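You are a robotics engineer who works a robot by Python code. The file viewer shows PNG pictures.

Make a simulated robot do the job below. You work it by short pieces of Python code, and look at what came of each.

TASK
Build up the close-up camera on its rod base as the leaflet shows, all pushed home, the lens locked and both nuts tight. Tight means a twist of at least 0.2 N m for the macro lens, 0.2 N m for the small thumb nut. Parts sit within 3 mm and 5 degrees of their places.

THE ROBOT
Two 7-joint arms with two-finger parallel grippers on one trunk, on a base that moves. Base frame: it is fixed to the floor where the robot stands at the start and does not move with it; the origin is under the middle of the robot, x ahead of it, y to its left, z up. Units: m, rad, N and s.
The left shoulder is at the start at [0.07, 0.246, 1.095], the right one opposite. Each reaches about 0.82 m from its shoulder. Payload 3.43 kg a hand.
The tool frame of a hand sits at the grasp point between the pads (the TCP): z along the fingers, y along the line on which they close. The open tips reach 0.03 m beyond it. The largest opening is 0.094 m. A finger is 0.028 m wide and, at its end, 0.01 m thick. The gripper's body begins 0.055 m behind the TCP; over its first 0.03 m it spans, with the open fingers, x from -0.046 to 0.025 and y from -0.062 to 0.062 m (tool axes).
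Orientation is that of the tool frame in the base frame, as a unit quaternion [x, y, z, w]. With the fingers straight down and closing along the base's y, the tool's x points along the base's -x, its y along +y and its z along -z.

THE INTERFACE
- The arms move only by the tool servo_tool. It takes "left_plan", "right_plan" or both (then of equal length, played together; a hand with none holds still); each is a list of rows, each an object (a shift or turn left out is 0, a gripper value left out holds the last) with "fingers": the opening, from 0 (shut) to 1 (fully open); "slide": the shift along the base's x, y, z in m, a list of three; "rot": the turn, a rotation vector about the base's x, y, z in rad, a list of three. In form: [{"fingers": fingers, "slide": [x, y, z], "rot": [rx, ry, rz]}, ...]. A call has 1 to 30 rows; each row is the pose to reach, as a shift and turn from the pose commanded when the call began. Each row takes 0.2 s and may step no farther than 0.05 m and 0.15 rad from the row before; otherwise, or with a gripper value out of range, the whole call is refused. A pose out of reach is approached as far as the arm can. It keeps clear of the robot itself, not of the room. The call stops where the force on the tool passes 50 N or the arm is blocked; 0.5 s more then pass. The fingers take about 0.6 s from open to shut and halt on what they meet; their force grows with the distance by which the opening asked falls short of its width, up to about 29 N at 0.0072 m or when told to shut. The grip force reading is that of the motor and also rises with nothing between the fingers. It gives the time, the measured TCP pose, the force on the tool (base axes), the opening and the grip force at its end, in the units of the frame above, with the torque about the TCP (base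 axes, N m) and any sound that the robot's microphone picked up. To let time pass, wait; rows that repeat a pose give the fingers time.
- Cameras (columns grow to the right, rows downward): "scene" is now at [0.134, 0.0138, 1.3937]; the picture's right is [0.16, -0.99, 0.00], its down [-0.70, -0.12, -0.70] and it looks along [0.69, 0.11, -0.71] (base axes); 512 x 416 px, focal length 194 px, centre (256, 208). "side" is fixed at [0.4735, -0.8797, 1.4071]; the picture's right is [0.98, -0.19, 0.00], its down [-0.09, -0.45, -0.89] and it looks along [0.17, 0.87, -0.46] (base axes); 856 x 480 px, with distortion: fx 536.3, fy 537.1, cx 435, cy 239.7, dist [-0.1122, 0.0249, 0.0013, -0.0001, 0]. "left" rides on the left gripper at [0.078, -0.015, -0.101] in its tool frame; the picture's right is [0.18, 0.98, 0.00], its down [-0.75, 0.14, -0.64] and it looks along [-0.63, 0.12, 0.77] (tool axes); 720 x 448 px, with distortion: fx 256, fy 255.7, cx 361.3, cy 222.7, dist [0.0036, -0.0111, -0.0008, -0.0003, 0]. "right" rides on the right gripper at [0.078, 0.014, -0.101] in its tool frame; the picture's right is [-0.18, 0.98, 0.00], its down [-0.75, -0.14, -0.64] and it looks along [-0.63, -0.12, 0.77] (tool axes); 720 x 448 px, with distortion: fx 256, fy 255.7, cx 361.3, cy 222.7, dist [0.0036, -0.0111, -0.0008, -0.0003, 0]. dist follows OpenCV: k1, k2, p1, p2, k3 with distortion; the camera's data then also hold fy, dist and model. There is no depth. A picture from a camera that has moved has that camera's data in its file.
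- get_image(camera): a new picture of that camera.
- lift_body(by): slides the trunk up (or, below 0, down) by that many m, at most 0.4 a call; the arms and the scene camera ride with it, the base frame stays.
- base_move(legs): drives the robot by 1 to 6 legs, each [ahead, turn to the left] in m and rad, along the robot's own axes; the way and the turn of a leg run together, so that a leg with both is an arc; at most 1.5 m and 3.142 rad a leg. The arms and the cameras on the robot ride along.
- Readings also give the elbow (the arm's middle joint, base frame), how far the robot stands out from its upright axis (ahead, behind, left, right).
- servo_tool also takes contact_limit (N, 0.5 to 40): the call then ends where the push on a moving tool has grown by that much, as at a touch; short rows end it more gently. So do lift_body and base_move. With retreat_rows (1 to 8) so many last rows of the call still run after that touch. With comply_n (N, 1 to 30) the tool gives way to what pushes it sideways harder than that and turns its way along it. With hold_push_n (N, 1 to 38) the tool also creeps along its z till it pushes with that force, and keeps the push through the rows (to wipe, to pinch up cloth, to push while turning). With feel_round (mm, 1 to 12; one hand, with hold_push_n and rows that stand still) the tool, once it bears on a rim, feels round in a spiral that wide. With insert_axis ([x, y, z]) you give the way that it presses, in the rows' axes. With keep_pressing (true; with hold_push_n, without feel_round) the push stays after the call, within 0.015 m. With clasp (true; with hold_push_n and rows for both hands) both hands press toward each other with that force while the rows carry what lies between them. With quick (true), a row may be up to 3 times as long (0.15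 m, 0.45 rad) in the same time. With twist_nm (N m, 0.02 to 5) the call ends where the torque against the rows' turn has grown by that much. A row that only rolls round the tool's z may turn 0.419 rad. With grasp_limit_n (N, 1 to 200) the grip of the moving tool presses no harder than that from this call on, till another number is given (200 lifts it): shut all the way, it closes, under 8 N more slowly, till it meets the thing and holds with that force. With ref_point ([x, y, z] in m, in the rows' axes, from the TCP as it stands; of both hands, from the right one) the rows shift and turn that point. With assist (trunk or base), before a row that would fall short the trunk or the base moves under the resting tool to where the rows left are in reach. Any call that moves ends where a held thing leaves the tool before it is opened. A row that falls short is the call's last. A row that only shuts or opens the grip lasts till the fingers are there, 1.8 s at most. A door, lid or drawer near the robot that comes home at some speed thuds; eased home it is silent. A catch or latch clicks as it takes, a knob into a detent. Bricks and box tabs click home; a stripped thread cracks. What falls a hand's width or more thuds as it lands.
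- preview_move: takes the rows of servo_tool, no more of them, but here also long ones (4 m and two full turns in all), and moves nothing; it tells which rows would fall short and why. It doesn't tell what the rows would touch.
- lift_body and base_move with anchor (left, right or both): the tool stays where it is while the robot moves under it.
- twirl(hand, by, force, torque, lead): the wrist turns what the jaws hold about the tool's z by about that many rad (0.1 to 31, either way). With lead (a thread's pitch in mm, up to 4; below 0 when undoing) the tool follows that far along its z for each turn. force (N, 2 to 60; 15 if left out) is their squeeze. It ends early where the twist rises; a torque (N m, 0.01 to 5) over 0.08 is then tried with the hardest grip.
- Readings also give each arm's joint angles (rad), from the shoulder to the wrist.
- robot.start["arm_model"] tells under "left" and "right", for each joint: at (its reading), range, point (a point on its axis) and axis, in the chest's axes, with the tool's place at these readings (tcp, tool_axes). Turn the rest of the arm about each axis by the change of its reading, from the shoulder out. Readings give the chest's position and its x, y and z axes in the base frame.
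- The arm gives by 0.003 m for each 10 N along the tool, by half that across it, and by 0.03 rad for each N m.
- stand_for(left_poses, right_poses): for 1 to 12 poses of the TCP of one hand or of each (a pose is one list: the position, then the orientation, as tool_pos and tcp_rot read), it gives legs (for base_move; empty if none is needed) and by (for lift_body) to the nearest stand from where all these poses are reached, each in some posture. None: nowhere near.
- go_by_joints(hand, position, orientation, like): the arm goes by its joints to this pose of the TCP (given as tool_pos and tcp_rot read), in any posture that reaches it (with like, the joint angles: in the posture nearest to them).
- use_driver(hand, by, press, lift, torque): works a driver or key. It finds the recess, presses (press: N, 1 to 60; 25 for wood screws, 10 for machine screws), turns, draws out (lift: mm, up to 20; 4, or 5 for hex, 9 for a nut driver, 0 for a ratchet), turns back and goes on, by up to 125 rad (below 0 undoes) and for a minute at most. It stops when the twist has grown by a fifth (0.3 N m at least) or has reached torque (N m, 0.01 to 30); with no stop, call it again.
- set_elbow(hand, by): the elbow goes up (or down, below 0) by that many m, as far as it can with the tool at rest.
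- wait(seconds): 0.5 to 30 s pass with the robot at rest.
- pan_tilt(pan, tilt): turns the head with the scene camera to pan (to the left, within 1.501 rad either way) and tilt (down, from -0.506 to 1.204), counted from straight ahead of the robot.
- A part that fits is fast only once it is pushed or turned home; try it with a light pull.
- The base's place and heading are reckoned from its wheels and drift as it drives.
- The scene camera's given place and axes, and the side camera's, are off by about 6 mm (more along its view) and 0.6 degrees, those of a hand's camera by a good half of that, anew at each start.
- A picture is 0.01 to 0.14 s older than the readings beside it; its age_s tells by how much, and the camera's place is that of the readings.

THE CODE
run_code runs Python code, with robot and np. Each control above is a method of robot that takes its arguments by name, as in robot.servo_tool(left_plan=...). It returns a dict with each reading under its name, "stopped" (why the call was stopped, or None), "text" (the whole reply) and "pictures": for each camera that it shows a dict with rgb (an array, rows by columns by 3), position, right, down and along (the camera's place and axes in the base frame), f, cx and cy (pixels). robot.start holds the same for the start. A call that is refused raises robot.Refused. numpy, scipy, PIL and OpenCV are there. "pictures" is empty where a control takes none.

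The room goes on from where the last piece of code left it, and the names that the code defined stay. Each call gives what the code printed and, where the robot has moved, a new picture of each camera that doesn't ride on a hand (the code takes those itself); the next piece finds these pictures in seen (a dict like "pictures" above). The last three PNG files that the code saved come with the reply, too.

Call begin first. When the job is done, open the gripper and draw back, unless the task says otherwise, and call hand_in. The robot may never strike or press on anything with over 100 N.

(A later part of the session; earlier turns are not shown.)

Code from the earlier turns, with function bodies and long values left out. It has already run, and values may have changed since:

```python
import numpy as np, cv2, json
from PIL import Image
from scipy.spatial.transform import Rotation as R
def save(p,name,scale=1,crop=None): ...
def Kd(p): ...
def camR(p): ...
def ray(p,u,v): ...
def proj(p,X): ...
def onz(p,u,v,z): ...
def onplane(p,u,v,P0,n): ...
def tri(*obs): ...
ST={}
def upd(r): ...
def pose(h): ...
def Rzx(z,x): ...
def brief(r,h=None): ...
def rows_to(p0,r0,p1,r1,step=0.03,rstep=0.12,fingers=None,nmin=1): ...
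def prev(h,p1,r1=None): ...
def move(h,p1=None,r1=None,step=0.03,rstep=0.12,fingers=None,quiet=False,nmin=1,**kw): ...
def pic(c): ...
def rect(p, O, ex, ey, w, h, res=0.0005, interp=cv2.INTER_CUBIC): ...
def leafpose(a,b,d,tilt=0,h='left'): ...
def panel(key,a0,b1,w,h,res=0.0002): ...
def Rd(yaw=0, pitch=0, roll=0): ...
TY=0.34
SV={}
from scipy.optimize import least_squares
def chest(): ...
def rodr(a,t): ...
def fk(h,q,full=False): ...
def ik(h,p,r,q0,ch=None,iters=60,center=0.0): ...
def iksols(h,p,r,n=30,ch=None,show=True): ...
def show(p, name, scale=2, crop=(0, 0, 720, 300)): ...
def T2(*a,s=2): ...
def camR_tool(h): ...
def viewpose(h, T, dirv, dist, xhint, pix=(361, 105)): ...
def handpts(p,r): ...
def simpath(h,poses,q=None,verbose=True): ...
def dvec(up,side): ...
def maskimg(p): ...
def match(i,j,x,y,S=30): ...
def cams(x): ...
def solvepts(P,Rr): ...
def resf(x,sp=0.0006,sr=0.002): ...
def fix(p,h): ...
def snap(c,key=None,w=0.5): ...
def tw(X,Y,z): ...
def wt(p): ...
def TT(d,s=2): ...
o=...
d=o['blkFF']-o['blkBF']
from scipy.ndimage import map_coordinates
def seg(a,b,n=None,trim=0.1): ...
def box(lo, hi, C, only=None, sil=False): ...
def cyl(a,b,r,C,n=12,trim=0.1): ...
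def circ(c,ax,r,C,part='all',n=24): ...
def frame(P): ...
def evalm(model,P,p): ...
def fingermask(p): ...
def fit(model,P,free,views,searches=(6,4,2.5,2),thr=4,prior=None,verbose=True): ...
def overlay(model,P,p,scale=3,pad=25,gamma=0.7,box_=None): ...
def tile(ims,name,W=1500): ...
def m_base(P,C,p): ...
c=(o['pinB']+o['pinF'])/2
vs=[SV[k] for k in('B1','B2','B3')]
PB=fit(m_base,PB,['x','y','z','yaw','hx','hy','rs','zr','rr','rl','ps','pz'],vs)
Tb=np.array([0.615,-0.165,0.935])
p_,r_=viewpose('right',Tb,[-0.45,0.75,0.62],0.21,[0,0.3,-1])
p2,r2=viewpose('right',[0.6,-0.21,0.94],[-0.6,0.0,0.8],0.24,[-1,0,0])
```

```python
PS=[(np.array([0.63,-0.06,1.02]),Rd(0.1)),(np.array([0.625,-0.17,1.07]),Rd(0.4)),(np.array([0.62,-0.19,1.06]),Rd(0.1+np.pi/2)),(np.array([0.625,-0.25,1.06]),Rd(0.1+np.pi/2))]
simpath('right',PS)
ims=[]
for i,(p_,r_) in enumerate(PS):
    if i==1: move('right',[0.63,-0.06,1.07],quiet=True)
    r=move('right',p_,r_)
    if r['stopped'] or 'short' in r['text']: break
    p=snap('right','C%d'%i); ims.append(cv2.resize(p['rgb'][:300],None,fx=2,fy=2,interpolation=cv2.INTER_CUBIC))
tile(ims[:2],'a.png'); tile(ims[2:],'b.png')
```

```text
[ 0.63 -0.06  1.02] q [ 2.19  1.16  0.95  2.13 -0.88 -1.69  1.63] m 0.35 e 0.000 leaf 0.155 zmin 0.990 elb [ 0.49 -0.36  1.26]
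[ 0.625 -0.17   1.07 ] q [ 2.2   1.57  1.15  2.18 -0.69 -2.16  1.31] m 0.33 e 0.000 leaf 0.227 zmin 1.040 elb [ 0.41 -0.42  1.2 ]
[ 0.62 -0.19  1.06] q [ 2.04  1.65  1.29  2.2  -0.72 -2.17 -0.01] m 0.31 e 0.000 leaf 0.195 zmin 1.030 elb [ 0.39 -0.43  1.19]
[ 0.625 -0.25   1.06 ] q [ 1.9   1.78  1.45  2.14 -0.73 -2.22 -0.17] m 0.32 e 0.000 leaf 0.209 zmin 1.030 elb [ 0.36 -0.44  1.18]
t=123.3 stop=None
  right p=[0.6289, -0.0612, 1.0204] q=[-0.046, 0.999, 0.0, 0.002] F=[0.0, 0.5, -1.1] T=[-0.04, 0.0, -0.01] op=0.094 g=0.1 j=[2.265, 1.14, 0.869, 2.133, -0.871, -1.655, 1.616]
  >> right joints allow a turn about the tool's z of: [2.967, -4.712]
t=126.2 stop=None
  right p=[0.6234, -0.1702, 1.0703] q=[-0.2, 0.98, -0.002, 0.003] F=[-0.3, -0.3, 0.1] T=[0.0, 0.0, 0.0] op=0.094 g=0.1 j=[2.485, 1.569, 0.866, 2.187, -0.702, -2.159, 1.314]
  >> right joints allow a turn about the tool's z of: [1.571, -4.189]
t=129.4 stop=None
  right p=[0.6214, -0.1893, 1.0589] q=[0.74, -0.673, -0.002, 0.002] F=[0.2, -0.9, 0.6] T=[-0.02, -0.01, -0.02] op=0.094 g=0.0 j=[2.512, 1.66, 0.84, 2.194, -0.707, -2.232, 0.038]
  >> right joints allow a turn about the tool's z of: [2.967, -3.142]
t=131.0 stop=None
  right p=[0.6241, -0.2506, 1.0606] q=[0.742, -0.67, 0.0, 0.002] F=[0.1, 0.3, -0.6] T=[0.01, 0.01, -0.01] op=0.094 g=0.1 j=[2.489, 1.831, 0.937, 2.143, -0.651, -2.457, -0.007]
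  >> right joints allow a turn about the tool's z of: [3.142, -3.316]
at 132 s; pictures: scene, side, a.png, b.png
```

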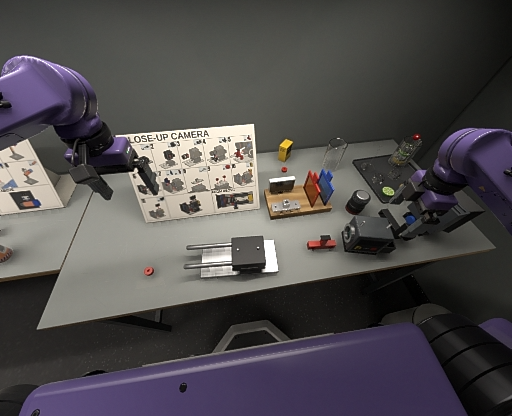

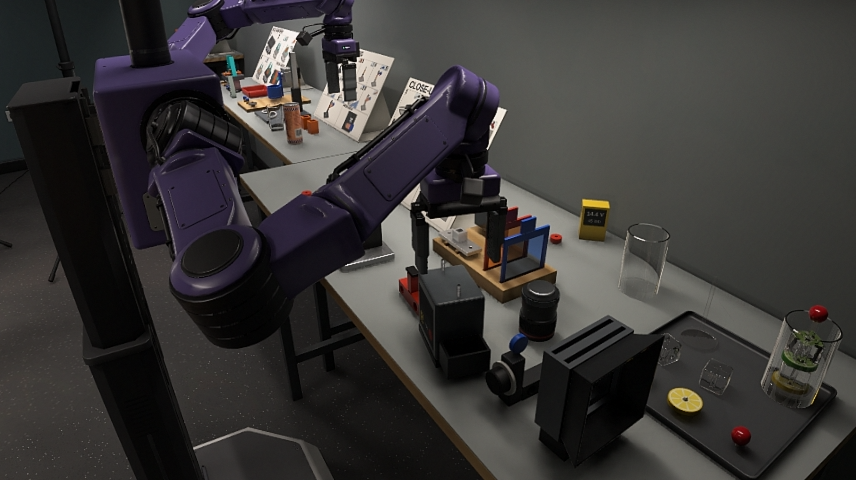

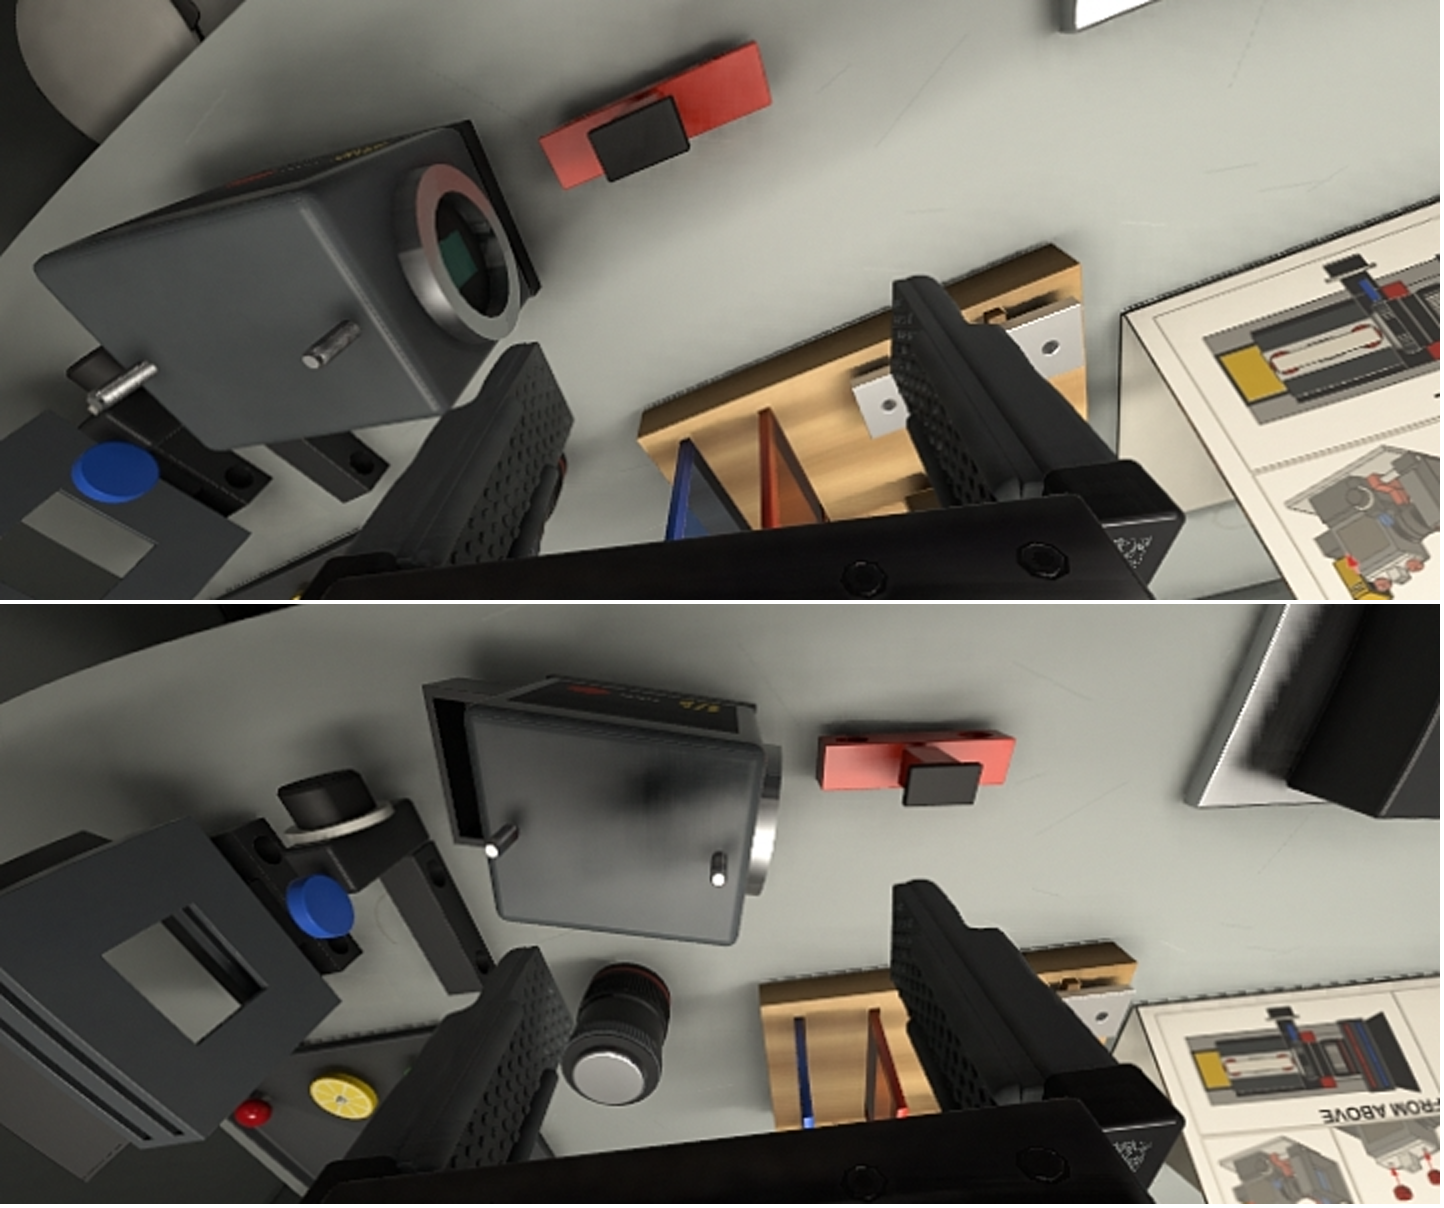

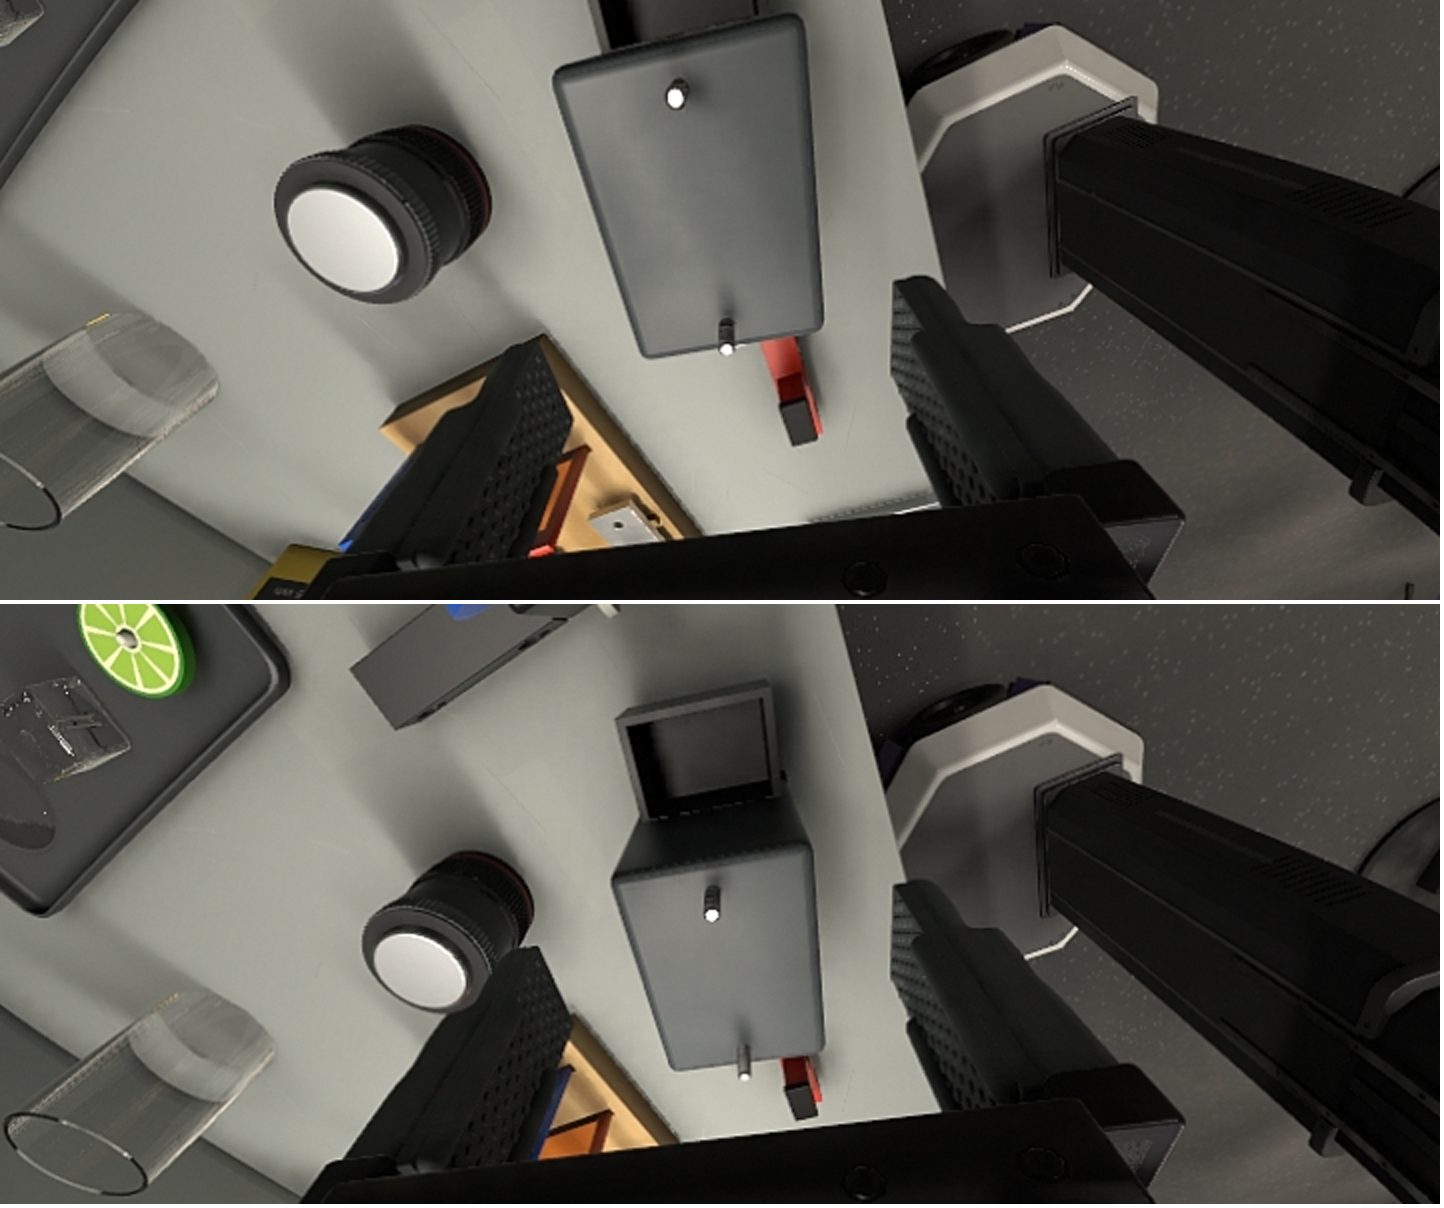

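```python
o=TT(dict(sB=[('C0',95,407),('C1',491,246),('C2',675,97),('C3',712,310)],sF=[('C0',312,361),('C1',718,274),('C2',727,348),('C3',744,472)],
 lens=[('C1',609,473),('C2',342,239),('C3',420,367)],pockN=[('C1',423,82),('C3',769,76)],pockF=[('C1',455,238),('C3',615,115)],botNF=[('C0',470,121),('C1',755,102)]))
d=o['sF']-o['sB']; yb=np.arctan2(d[1],d[0])-np.pi/2; cb=(o['sF']+o['sB'])/2; print(np.linalg.norm(d),yb,cb)
def m_body(P,C,p):
    # origin: top face centre
    L=box([-P['hx'],-P['hy'],-P['h']+0.012],[P['hx'],P['hy'],0],C,sil=True,only=['z+','x-y','x+y'])
    for s in(-1,1):
        L+=circ([0,s*P['ss'],P['sz']],[0,0,1],0.0024,C,n=8)
    if C[1]>P['hy']+0.02:
        L+=circ([0,P['my'],P['mz']],[0,1,0],P['mro'],C,n=32)+circ([0,P['my'],P['mz']],[0,1,0],P['mri'],C,n=32)
    return L
PBD=dict(x=cb[0],y=cb[1],z=0.979,yaw=yb,hx=0.038,hy=0.05,h=0.115,ss=0.038,sz=0.02,my=0.059,mz=-0.052,mro=0.029,mri=0.02)
vs=[SV['C%d'%i] for i in range(4)]
PBD=fit(m_body,PBD,['x','y','z','yaw','hx','hy','ss','sz'],vs)
tile([overlay(m_body,PBD,p,3) for p in vs],'a.png')
```

```text
sB world [ 0.6273 -0.249   0.9966] table [ 0.5083 -0.444   0.9966] [0.7, 1.2, 0.7, 0.4]
sF world [ 0.6199 -0.1731  0.9955] table [ 0.5267 -0.37    0.9955] [0.4, 0.8, 0.6, 0.7]
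lens world [ 0.7736 -0.2083  0.9454] table [ 0.6598 -0.4544  0.9454] [1.5, 0.8, 0.8]
pockN world [ 0.6006 -0.3065  0.9058] table [ 0.464  -0.4893  0.9058] [0.4, 0.4]
pockF world [ 0.6644 -0.2987  0.9092] table [ 0.5267 -0.5032  0.9092] [0.9, 0.9]
botNF world [ 0.5813 -0.1651  0.8609] table [ 0.493  -0.3495  0.8609] [0.3, 0.3]
0.07626479862346436 0.09654727392013718 [ 0.6236 -0.2111  0.9961]
n [71, 75, 74, 75] mad 0.41 x=0.6237(0.1) y=-0.2109(0.0) z=0.9749(0.1) yaw=0.0921(1.5) hx=0.0370(0.1) hy=0.0489(0.1) ss=0.0382(0.1) sz=0.0213(0.2)
at 132 s; pictures: a.png
```

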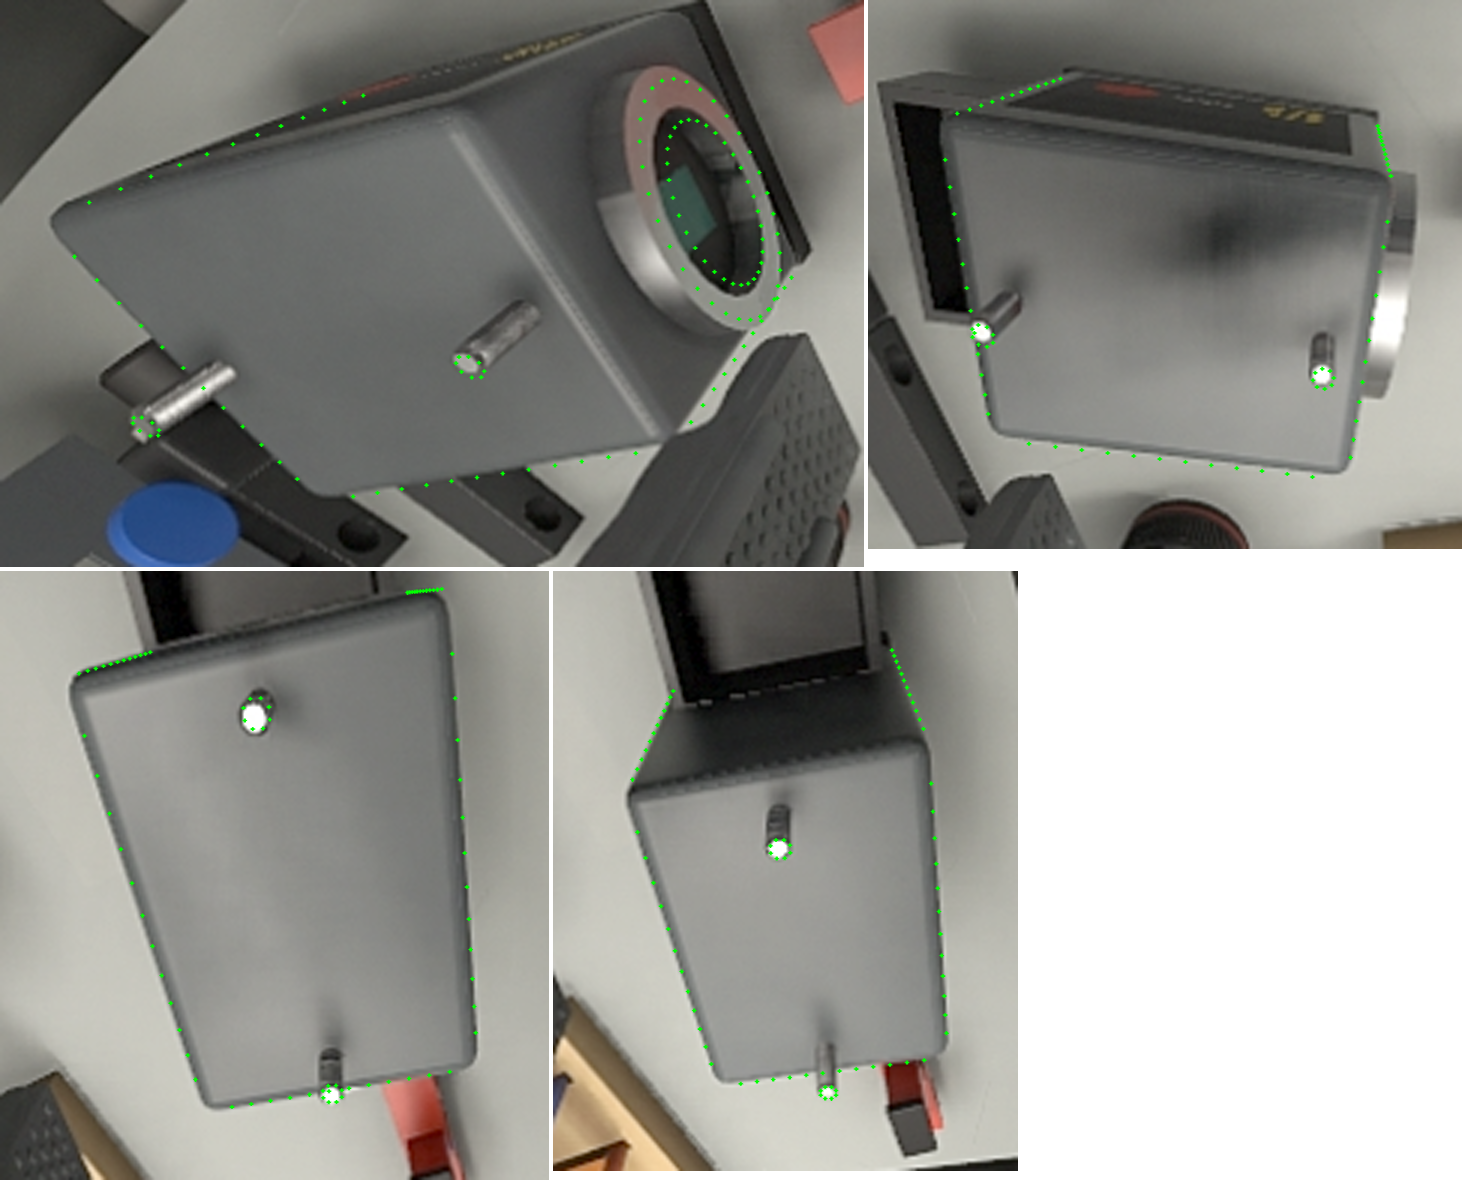

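```python
def grip(h,f,n=1,**kw):
    r=upd(robot.servo_tool(**{h+'_plan':[{'fingers':f}]*n},**kw)); return r
def force(h,sec=0.5):
    r=upd(robot.wait(seconds=sec)); return np.array(r[h+'_wrist_force']),np.array(r[h+'_ft_torque'])
yb=0.094
Rg=Rd(yb+np.pi/2); cg=np.array([0.6237,-0.2109,0])+R.from_rotvec([0,0,yb]).apply([0,-0.002,0])
move('right',cg+[0,0,1.04],Rg,quiet=True); move('right',cg+[0,0,1.015],Rg)
r=move('right',cg+[0,0,0.953],Rg,contact_limit=6)
p=snap('right','C4'); show(p,'a.png')
```

```text
t=133.4 stop=None
  right p=[0.623, -0.2135, 1.0162] q=[0.74, -0.673, 0.001, 0.004] F=[0.5, 1.0, -0.4] T=[0.03, 0.01, 0.01] op=0.094 g=0.1 j=[2.496, 1.772, 0.754, 2.192, -0.887, -2.176, -0.082]
  >> right joints allow a turn about the tool's z of: [3.142, -3.142]
t=136.4 stop=None
  right p=[0.6247, -0.2129, 0.9519] q=[0.74, -0.673, 0.001, -0.001] F=[0.7, 0.2, 0.9] T=[0.01, 0.03, 0.02] op=0.094 g=0.1 j=[2.468, 1.801, 0.593, 2.176, -1.14, -1.946, -0.227]
  >> right joints allow a turn about the tool's z of: [3.142, -2.967]
at 137 s; pictures: scene, side, a.png
```

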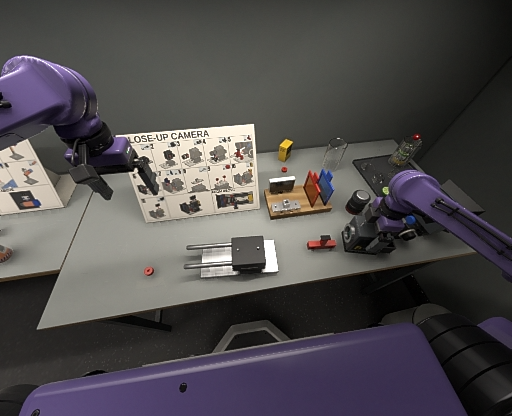

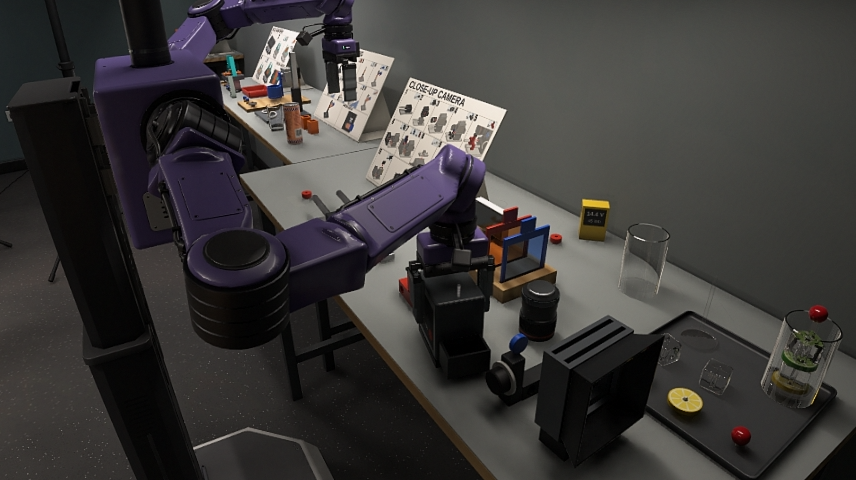

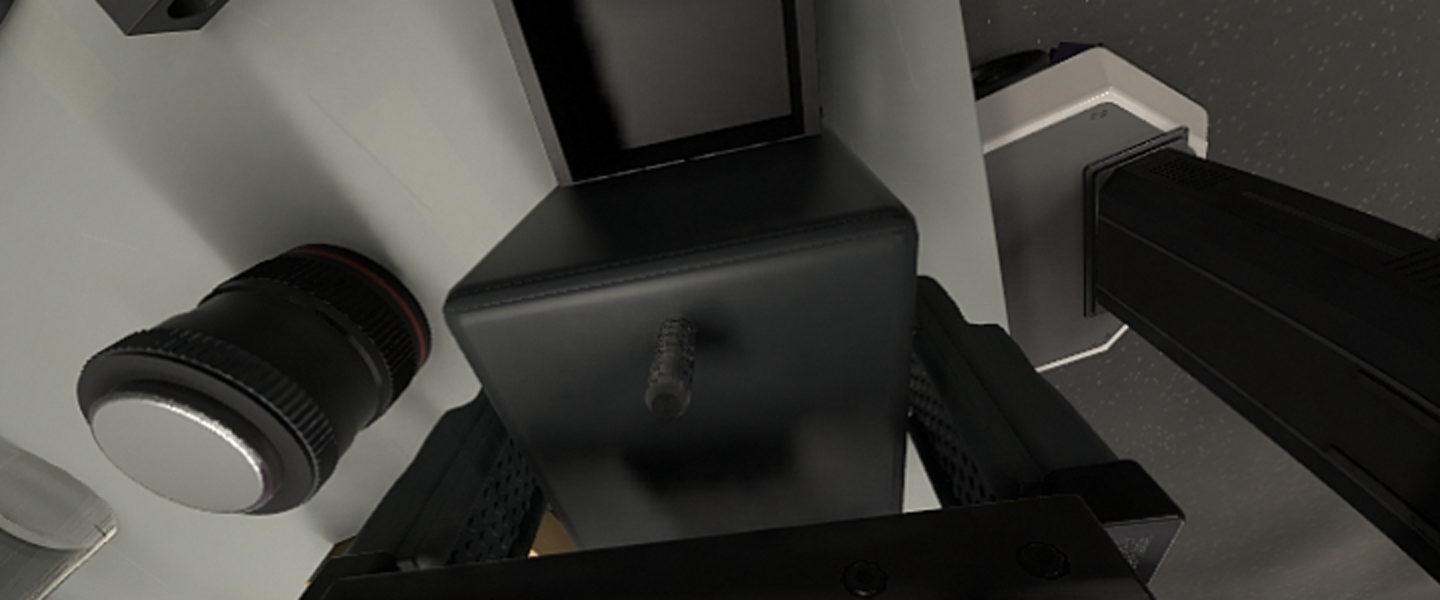

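```python
r=grip('right',0.0); brief(r,'right'); print(force('right'))
pg=snap('right','C5'); Pg,Rgm=pg['tp'],pg['tq']
r=move('right',pose('right')[0]+[0,0,0.03],step=0.01); print(force('right',1))
p=snap('right','C6')
tile([overlay(m_body,PBD,SV['C4'],2,box_=(150,0,550,290)),overlay(m_body,PBD,pg,2,box_=(150,0,550,290)),cv2.resize(p['rgb'][:290,150:550],None,fx=2,fy=2)],'a.png',1700)
```

```text
t=137.9 stop=None
  right p=[0.6244, -0.2128, 0.9518] q=[0.74, -0.673, 0.001, -0.001] F=[-2.8, -0.5, 1.8] T=[0.07, -0.1, -0.03] op=0.0805 g=28.8 j=[2.468, 1.803, 0.593, 2.178, -1.14, -1.946, -0.227]
  >> right joints allow a turn about the tool's z of: [3.142, -2.967]
(array([ 2. , -0.8,  1.9]), array([0.15, 0.18, 0.01]))
t=140.9 stop=None
  right p=[0.6248, -0.214, 0.9815] q=[0.74, -0.673, 0.0, 0.0] F=[0.3, -0.2, -8.8] T=[-0.02, 0.0, 0.01] op=0.0805 g=28.3 j=[2.464, 1.792, 0.689, 2.192, -1.023, -2.054, -0.164]
  >> right joints allow a turn about the tool's z of: [3.142, -3.142]
(array([ 0.2, -0.4, -8.4]), array([-0.03,  0.02, -0.04]))
at 142 s; pictures: scene, side, a.png
```

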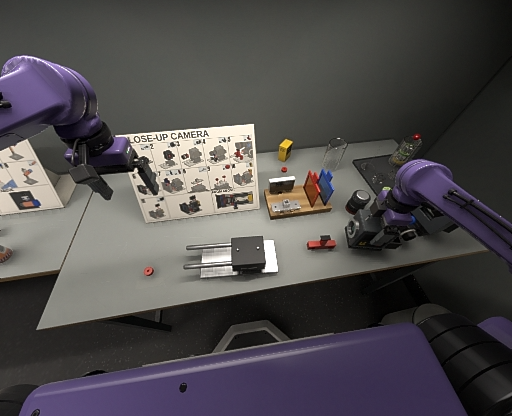

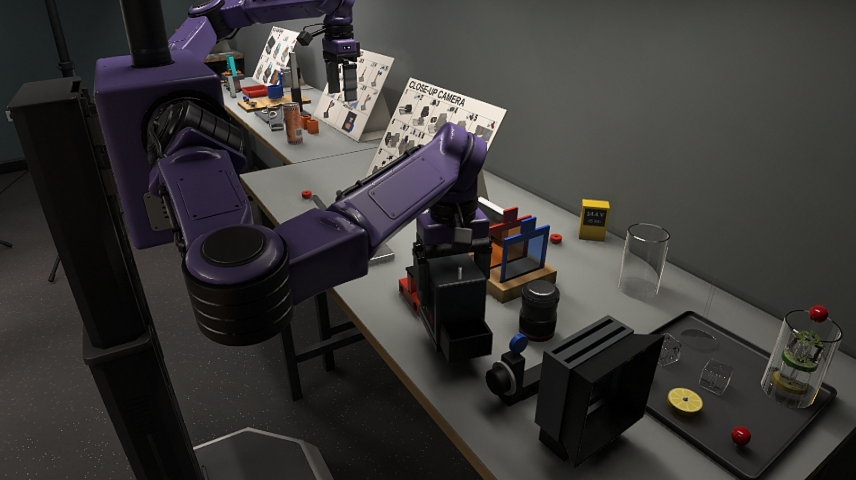

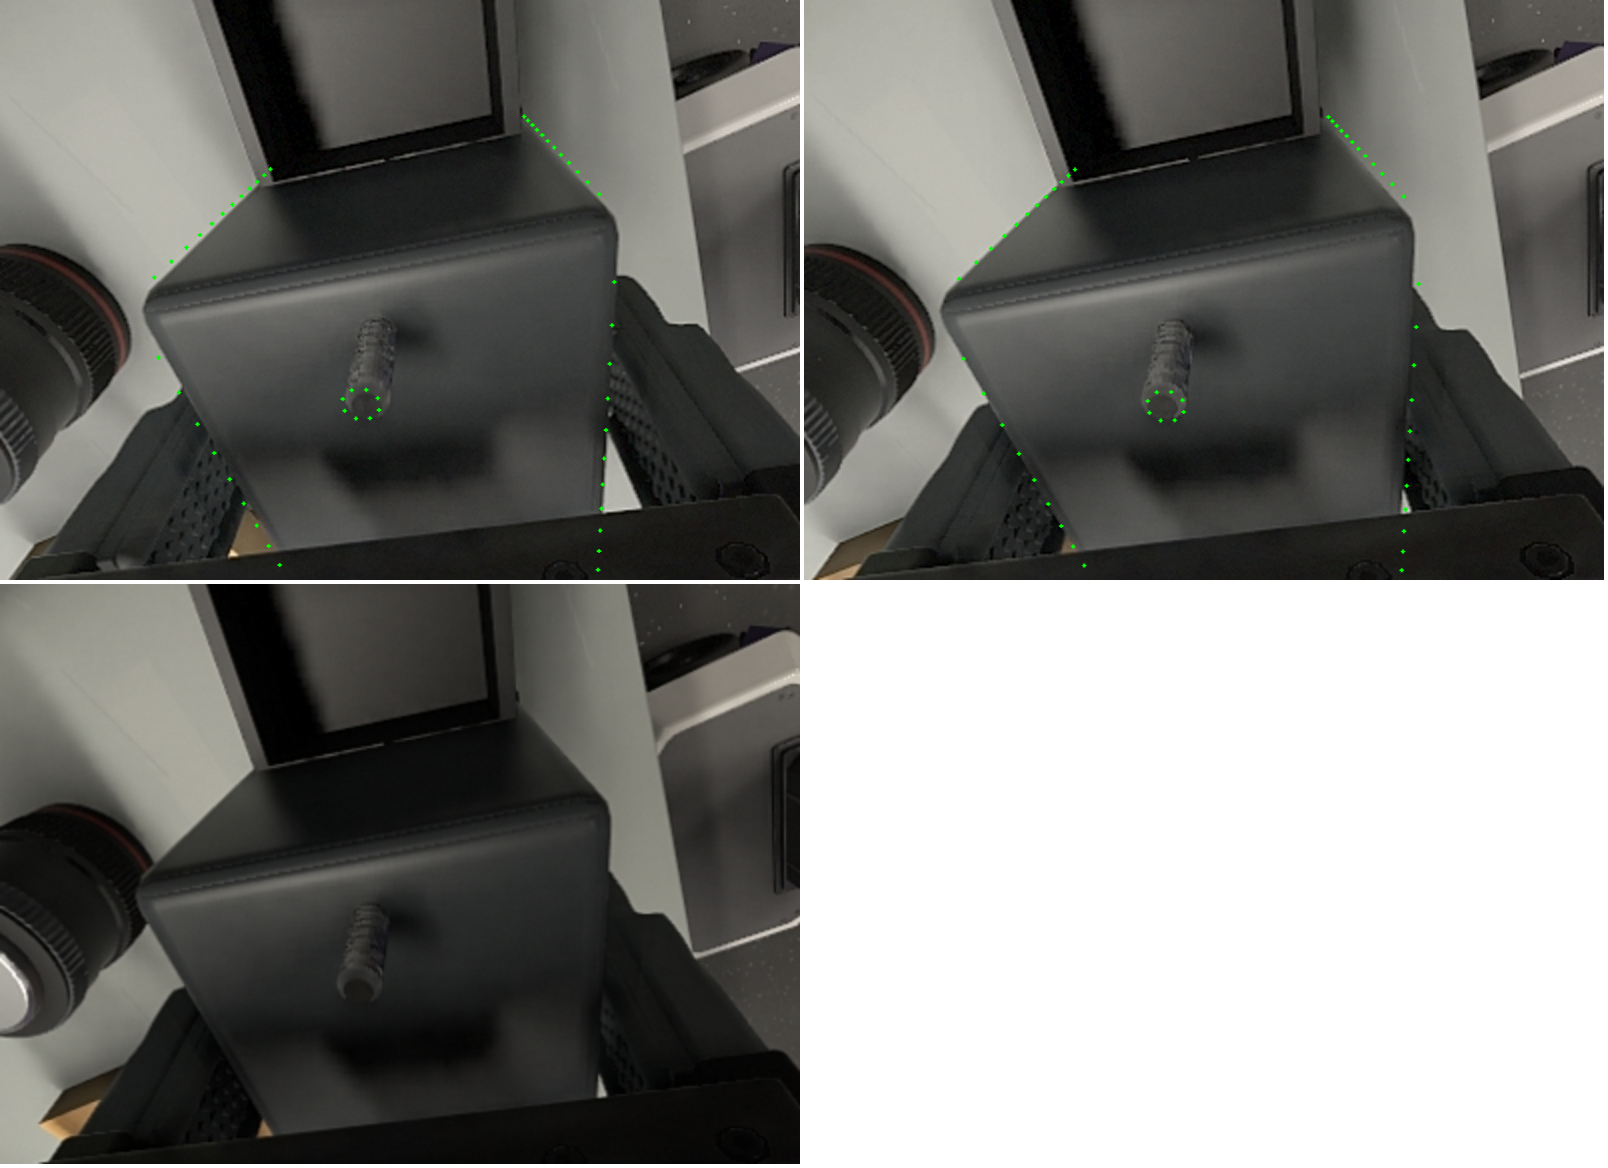

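```python
RY=0.283
def rig(x,y,z): # rig frame: block top centre, x away from robot, y toward rod ends; z absolute
    return np.array([PB['x'],PB['y'],0])+R.from_rotvec([0,0,RY]).apply([x,y,z])
def rigd(v): return R.from_rotvec([0,0,RY]).apply(v)
def torig(p): return R.from_rotvec([0,0,-RY]).apply(np.array(p)-[PB['x'],PB['y'],0])
move('right',[0.62,-0.2,1.09],step=0.02,quiet=True)
move('right',rig(0,-0.05,1.11),Rd(RY+np.pi/2),step=0.02,rstep=0.05)
Rh=Rzx(rigd([0,-1,0]),[0,0,-1])
print('view'); o1=iksols('left',rig(-0.03,0.17,1.045),Rh)
print('lens'); o2=iksols('left',rig(0,0.12,0.99),Rzx(rigd([0,-1,0]),[0,0,1]))
print(ST['left_joint angles'])
simpath('left',[(rig(-0.03,0.2,1.1),Rd(RY-np.pi/2)),(rig(-0.03,0.19,1.08),Rd(RY-np.pi/2,0.8)),(rig(-0.03,0.17,1.045),Rh)])
```

```text
t=147.9 stop=None
  right p=[0.5092, 0.0991, 1.1096] q=[0.8, -0.601, -0.001, -0.004] F=[0.3, 0.0, -9.6] T=[-0.02, 0.0, 0.01] op=0.0805 g=29.0 j=[2.347, 0.606, 1.164, 2.135, -0.525, -1.58, 0.279]
  >> right joints allow a turn about the tool's z of: [3.491, -4.189]
view
[ 2.44  1.03  0.05  2.21  0.93 -1.21 -2.24] margin 0.30 elbow [0.16 0.58 1.29] wrist [0.37 0.48 1.05]
[ 1.6   1.48  1.06  2.21  0.31 -1.05 -1.79] margin 0.30 elbow [0.08 0.59 1.18] wrist [0.37 0.48 1.05]
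[ 2.4   0.44 -0.14  2.21 -2.58  1.72 -0.32] margin 0.28 elbow [0.27 0.49 1.37] wrist [0.37 0.48 1.05]
[0.49 1.48 2.2  2.21 2.76 1.06 0.89] margin 0.11 elbow [0.07 0.59 1.16] wrist [0.37 0.48 1.05]
[ 2.89  2.14 -0.04  2.21  2.12  1.26  1.31] margin 0.08 elbow [0.04 0.53 1.03] wrist [0.37 0.48 1.05]
[ 2.89  2.11 -0.05  2.21 -0.31 -1.25 -1.15] margin 0.08 elbow [0.04 0.54 1.04] wrist [0.37 0.48 1.05]
lens
[ 2.01  0.83  0.37  2.05  1.12 -1.17  0.7 ] margin 0.46 elbow [0.24 0.57 1.25] wrist [0.41 0.44 0.99]
[ 1.61  1.14  0.88  2.05  0.58 -0.96  0.99] margin 0.46 elbow [0.18 0.59 1.18] wrist [0.41 0.44 0.99]
[ 1.13  1.22  1.42  2.05  0.27 -0.92  1.21] margin 0.46 elbow [0.14 0.59 1.14] wrist [0.41 0.44 0.99]
[ 2.13  0.12 -0.05  2.05 -2.37  1.91  2.61] margin 0.40 elbow [0.36 0.42 1.32] wrist [0.41 0.44 0.99]
[ 0.46  1.16  2.17  2.05  2.54  0.96 -2.13] margin 0.32 elbow [0.11 0.57 1.08] wrist [0.41 0.44 0.99]
[ 1.95  0.91  0.45  2.05 -2.74  1.11 -3.  ] margin 0.01 elbow [0.23 0.58 1.24] wrist [0.41 0.44 0.99]
[2.215, 0.962, 1.237, 1.881, -0.485, -2.04, 1.562]
[0.412 0.33  1.1  ] q [ 1.99  1.06  1.48  2.33 -0.57 -2.    0.31] m 0.18 e 0.000 leaf 0.228 zmin 1.070 elb [0.19 0.58 1.26]
[0.415 0.321 1.08 ] q [ 1.71  1.52  1.5   2.38 -0.57 -1.25 -0.57] m 0.13 e 0.000 leaf 0.220 zmin 1.049 elb [0.07 0.59 1.2 ]
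[0.42  0.301 1.045] q [ 1.46  1.49  1.2   2.21  0.29 -1.05 -1.78] m 0.15 e 0.000 leaf 0.174 zmin 0.940 elb [0.08 0.59 1.18]
at 148 s; pictures: scene, side
```

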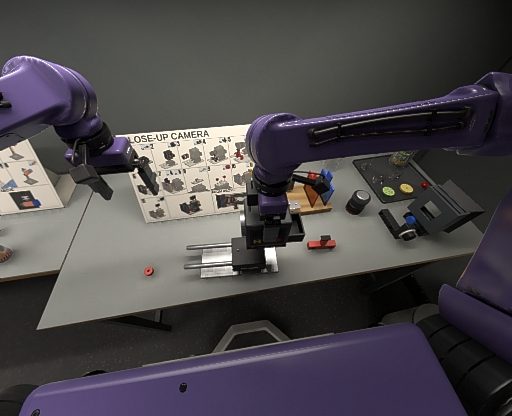

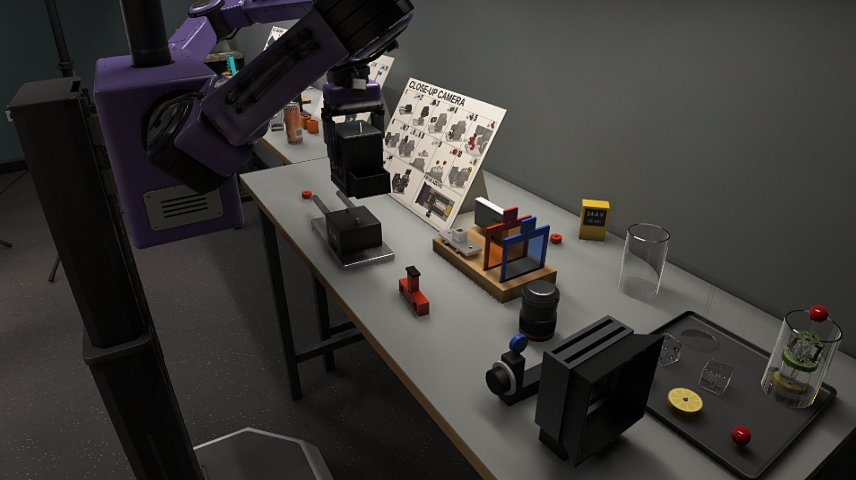

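```python
move('right',rig(0,-0.02,1.17),Rd(RY+np.pi/2),step=0.02,quiet=True)
for p_,r_ in [(rig(0.0,0.24,1.13),Rd(RY-np.pi/2)),(rig(0.0,0.2,1.09),Rd(RY-np.pi/2,0.8)),(rig(0.0,0.13,1.05),Rh)]:
    r=move('left',p_,r_)
    if r['stopped'] or 'short' in r['text']: break
p=snap('left','U1'); pr_=snap('right','U1r',w=0); print(ST['left_elbow'])
save(((p['rgb']/255.)**0.6*255).astype(np.uint8),'a.png',3,(150,0,600,300))
```

```text
t=153.3 stop=None
  left p=[0.4292, 0.3783, 1.1299] q=[0.602, 0.799, 0.002, 0.003] F=[-0.4, -0.2, -0.2] T=[0.02, 0.01, 0.0] op=0.0939 g=0.1 j=[1.946, 1.131, 1.588, 2.21, -0.464, -2.183, 0.251]
  >> left joints allow a turn about the tool's z of: [3.84, -3.316]
t=155.2 stop=None
  left p=[0.4419, 0.3375, 1.0899] q=[0.551, 0.738, -0.236, 0.31] F=[-0.3, 0.1, 0.1] T=[0.02, -0.02, -0.03] op=0.0939 g=0.1 j=[1.599, 1.449, 1.639, 2.258, -0.517, -1.316, -0.565]
  >> left joints allow a turn about the tool's z of: [2.443, -3.491]
t=157.2 stop=None
  left p=[0.4601, 0.2704, 1.0511] q=[0.425, 0.565, -0.421, 0.568] F=[1.2, -0.1, 0.1] T=[-0.01, 0.01, 0.04] op=0.0939 g=0.0 j=[1.133, 1.337, 1.583, 2.171, 0.209, -0.911, -1.742]
  >> left joints allow a turn about the tool's z of: [1.396, -5.236]
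[0.1139, 0.5946, 1.1508]
at 158 s; pictures: scene, side, a.png
```

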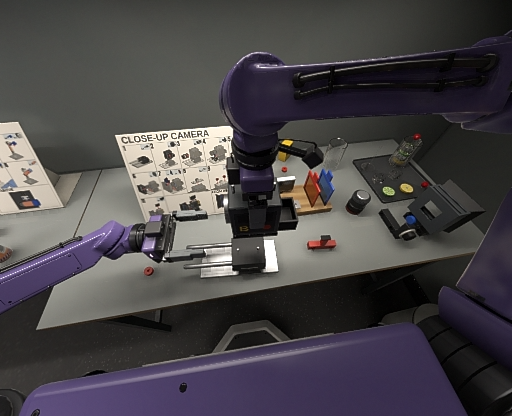

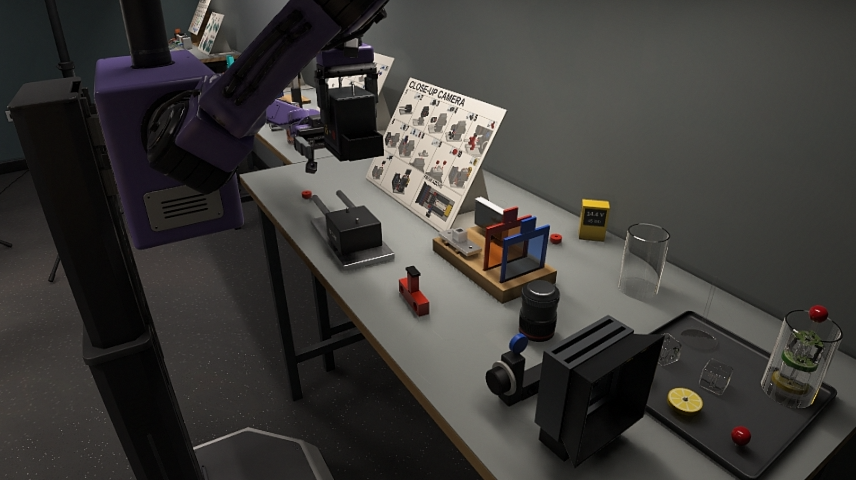

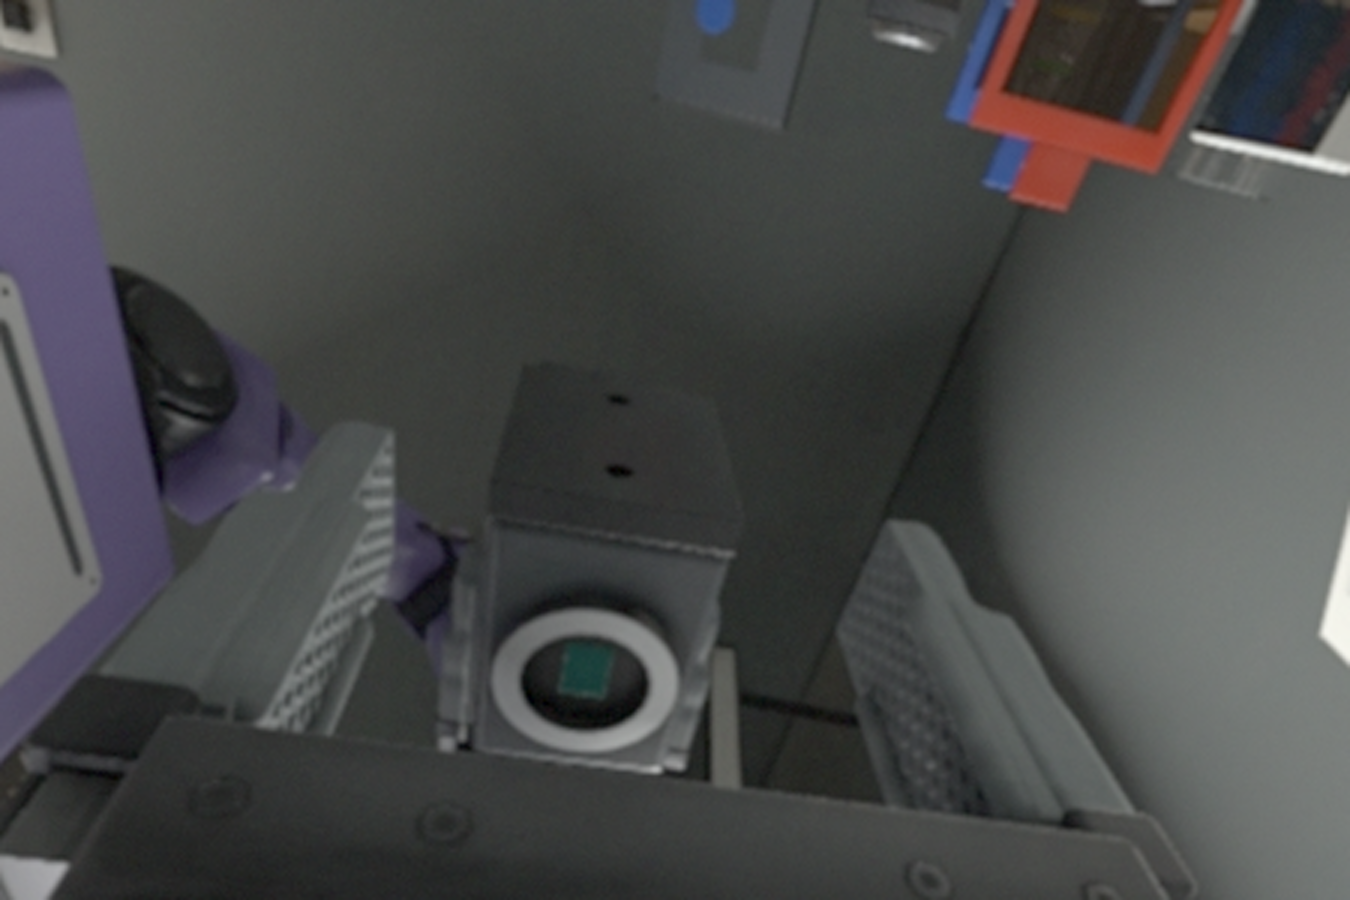

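```python
def intool(p,ph):
    # express picture p in the tool frame of the hand whose picture is ph (taken at same time)
    q=dict(p); Ri=ph['tq'].inv(); q['position']=Ri.apply(p['position']-ph['tp'])
    for k in('right','down','along'): q[k]=Ri.apply(p[k])
    if p.get('tp') is not None: q['tp']=Ri.apply(p['tp']-ph['tp']); q['tq']=Ri*p['tq']
    return q
move('right',rig(0,0.0,1.17),Rd(RY+np.pi/2+0.9),step=0.02,rstep=0.06)
p=snap('left','U2'); pr_=snap('right','U2r',w=0)
save(((p['rgb']/255.)**0.6*255).astype(np.uint8),'a.png',5,(250,60,480,270))
save(((SV['U1']['rgb']/255.)**0.6*255).astype(np.uint8),'b.png',5,(250,60,480,270))
```

```text
t=162.1 stop=None
  right p=[0.4961, 0.145, 1.1709] q=[0.981, -0.192, 0.0, 0.002] F=[0.0, -0.8, -9.0] T=[-0.01, -0.03, 0.01] op=0.0805 g=29.3 j=[2.189, 0.48, 1.468, 1.93, -0.38, -1.902, -0.387]
  >> right joints allow a turn about the tool's z of: [4.189, -3.491]
at 163 s; pictures: scene, side, a.png, b.png
```

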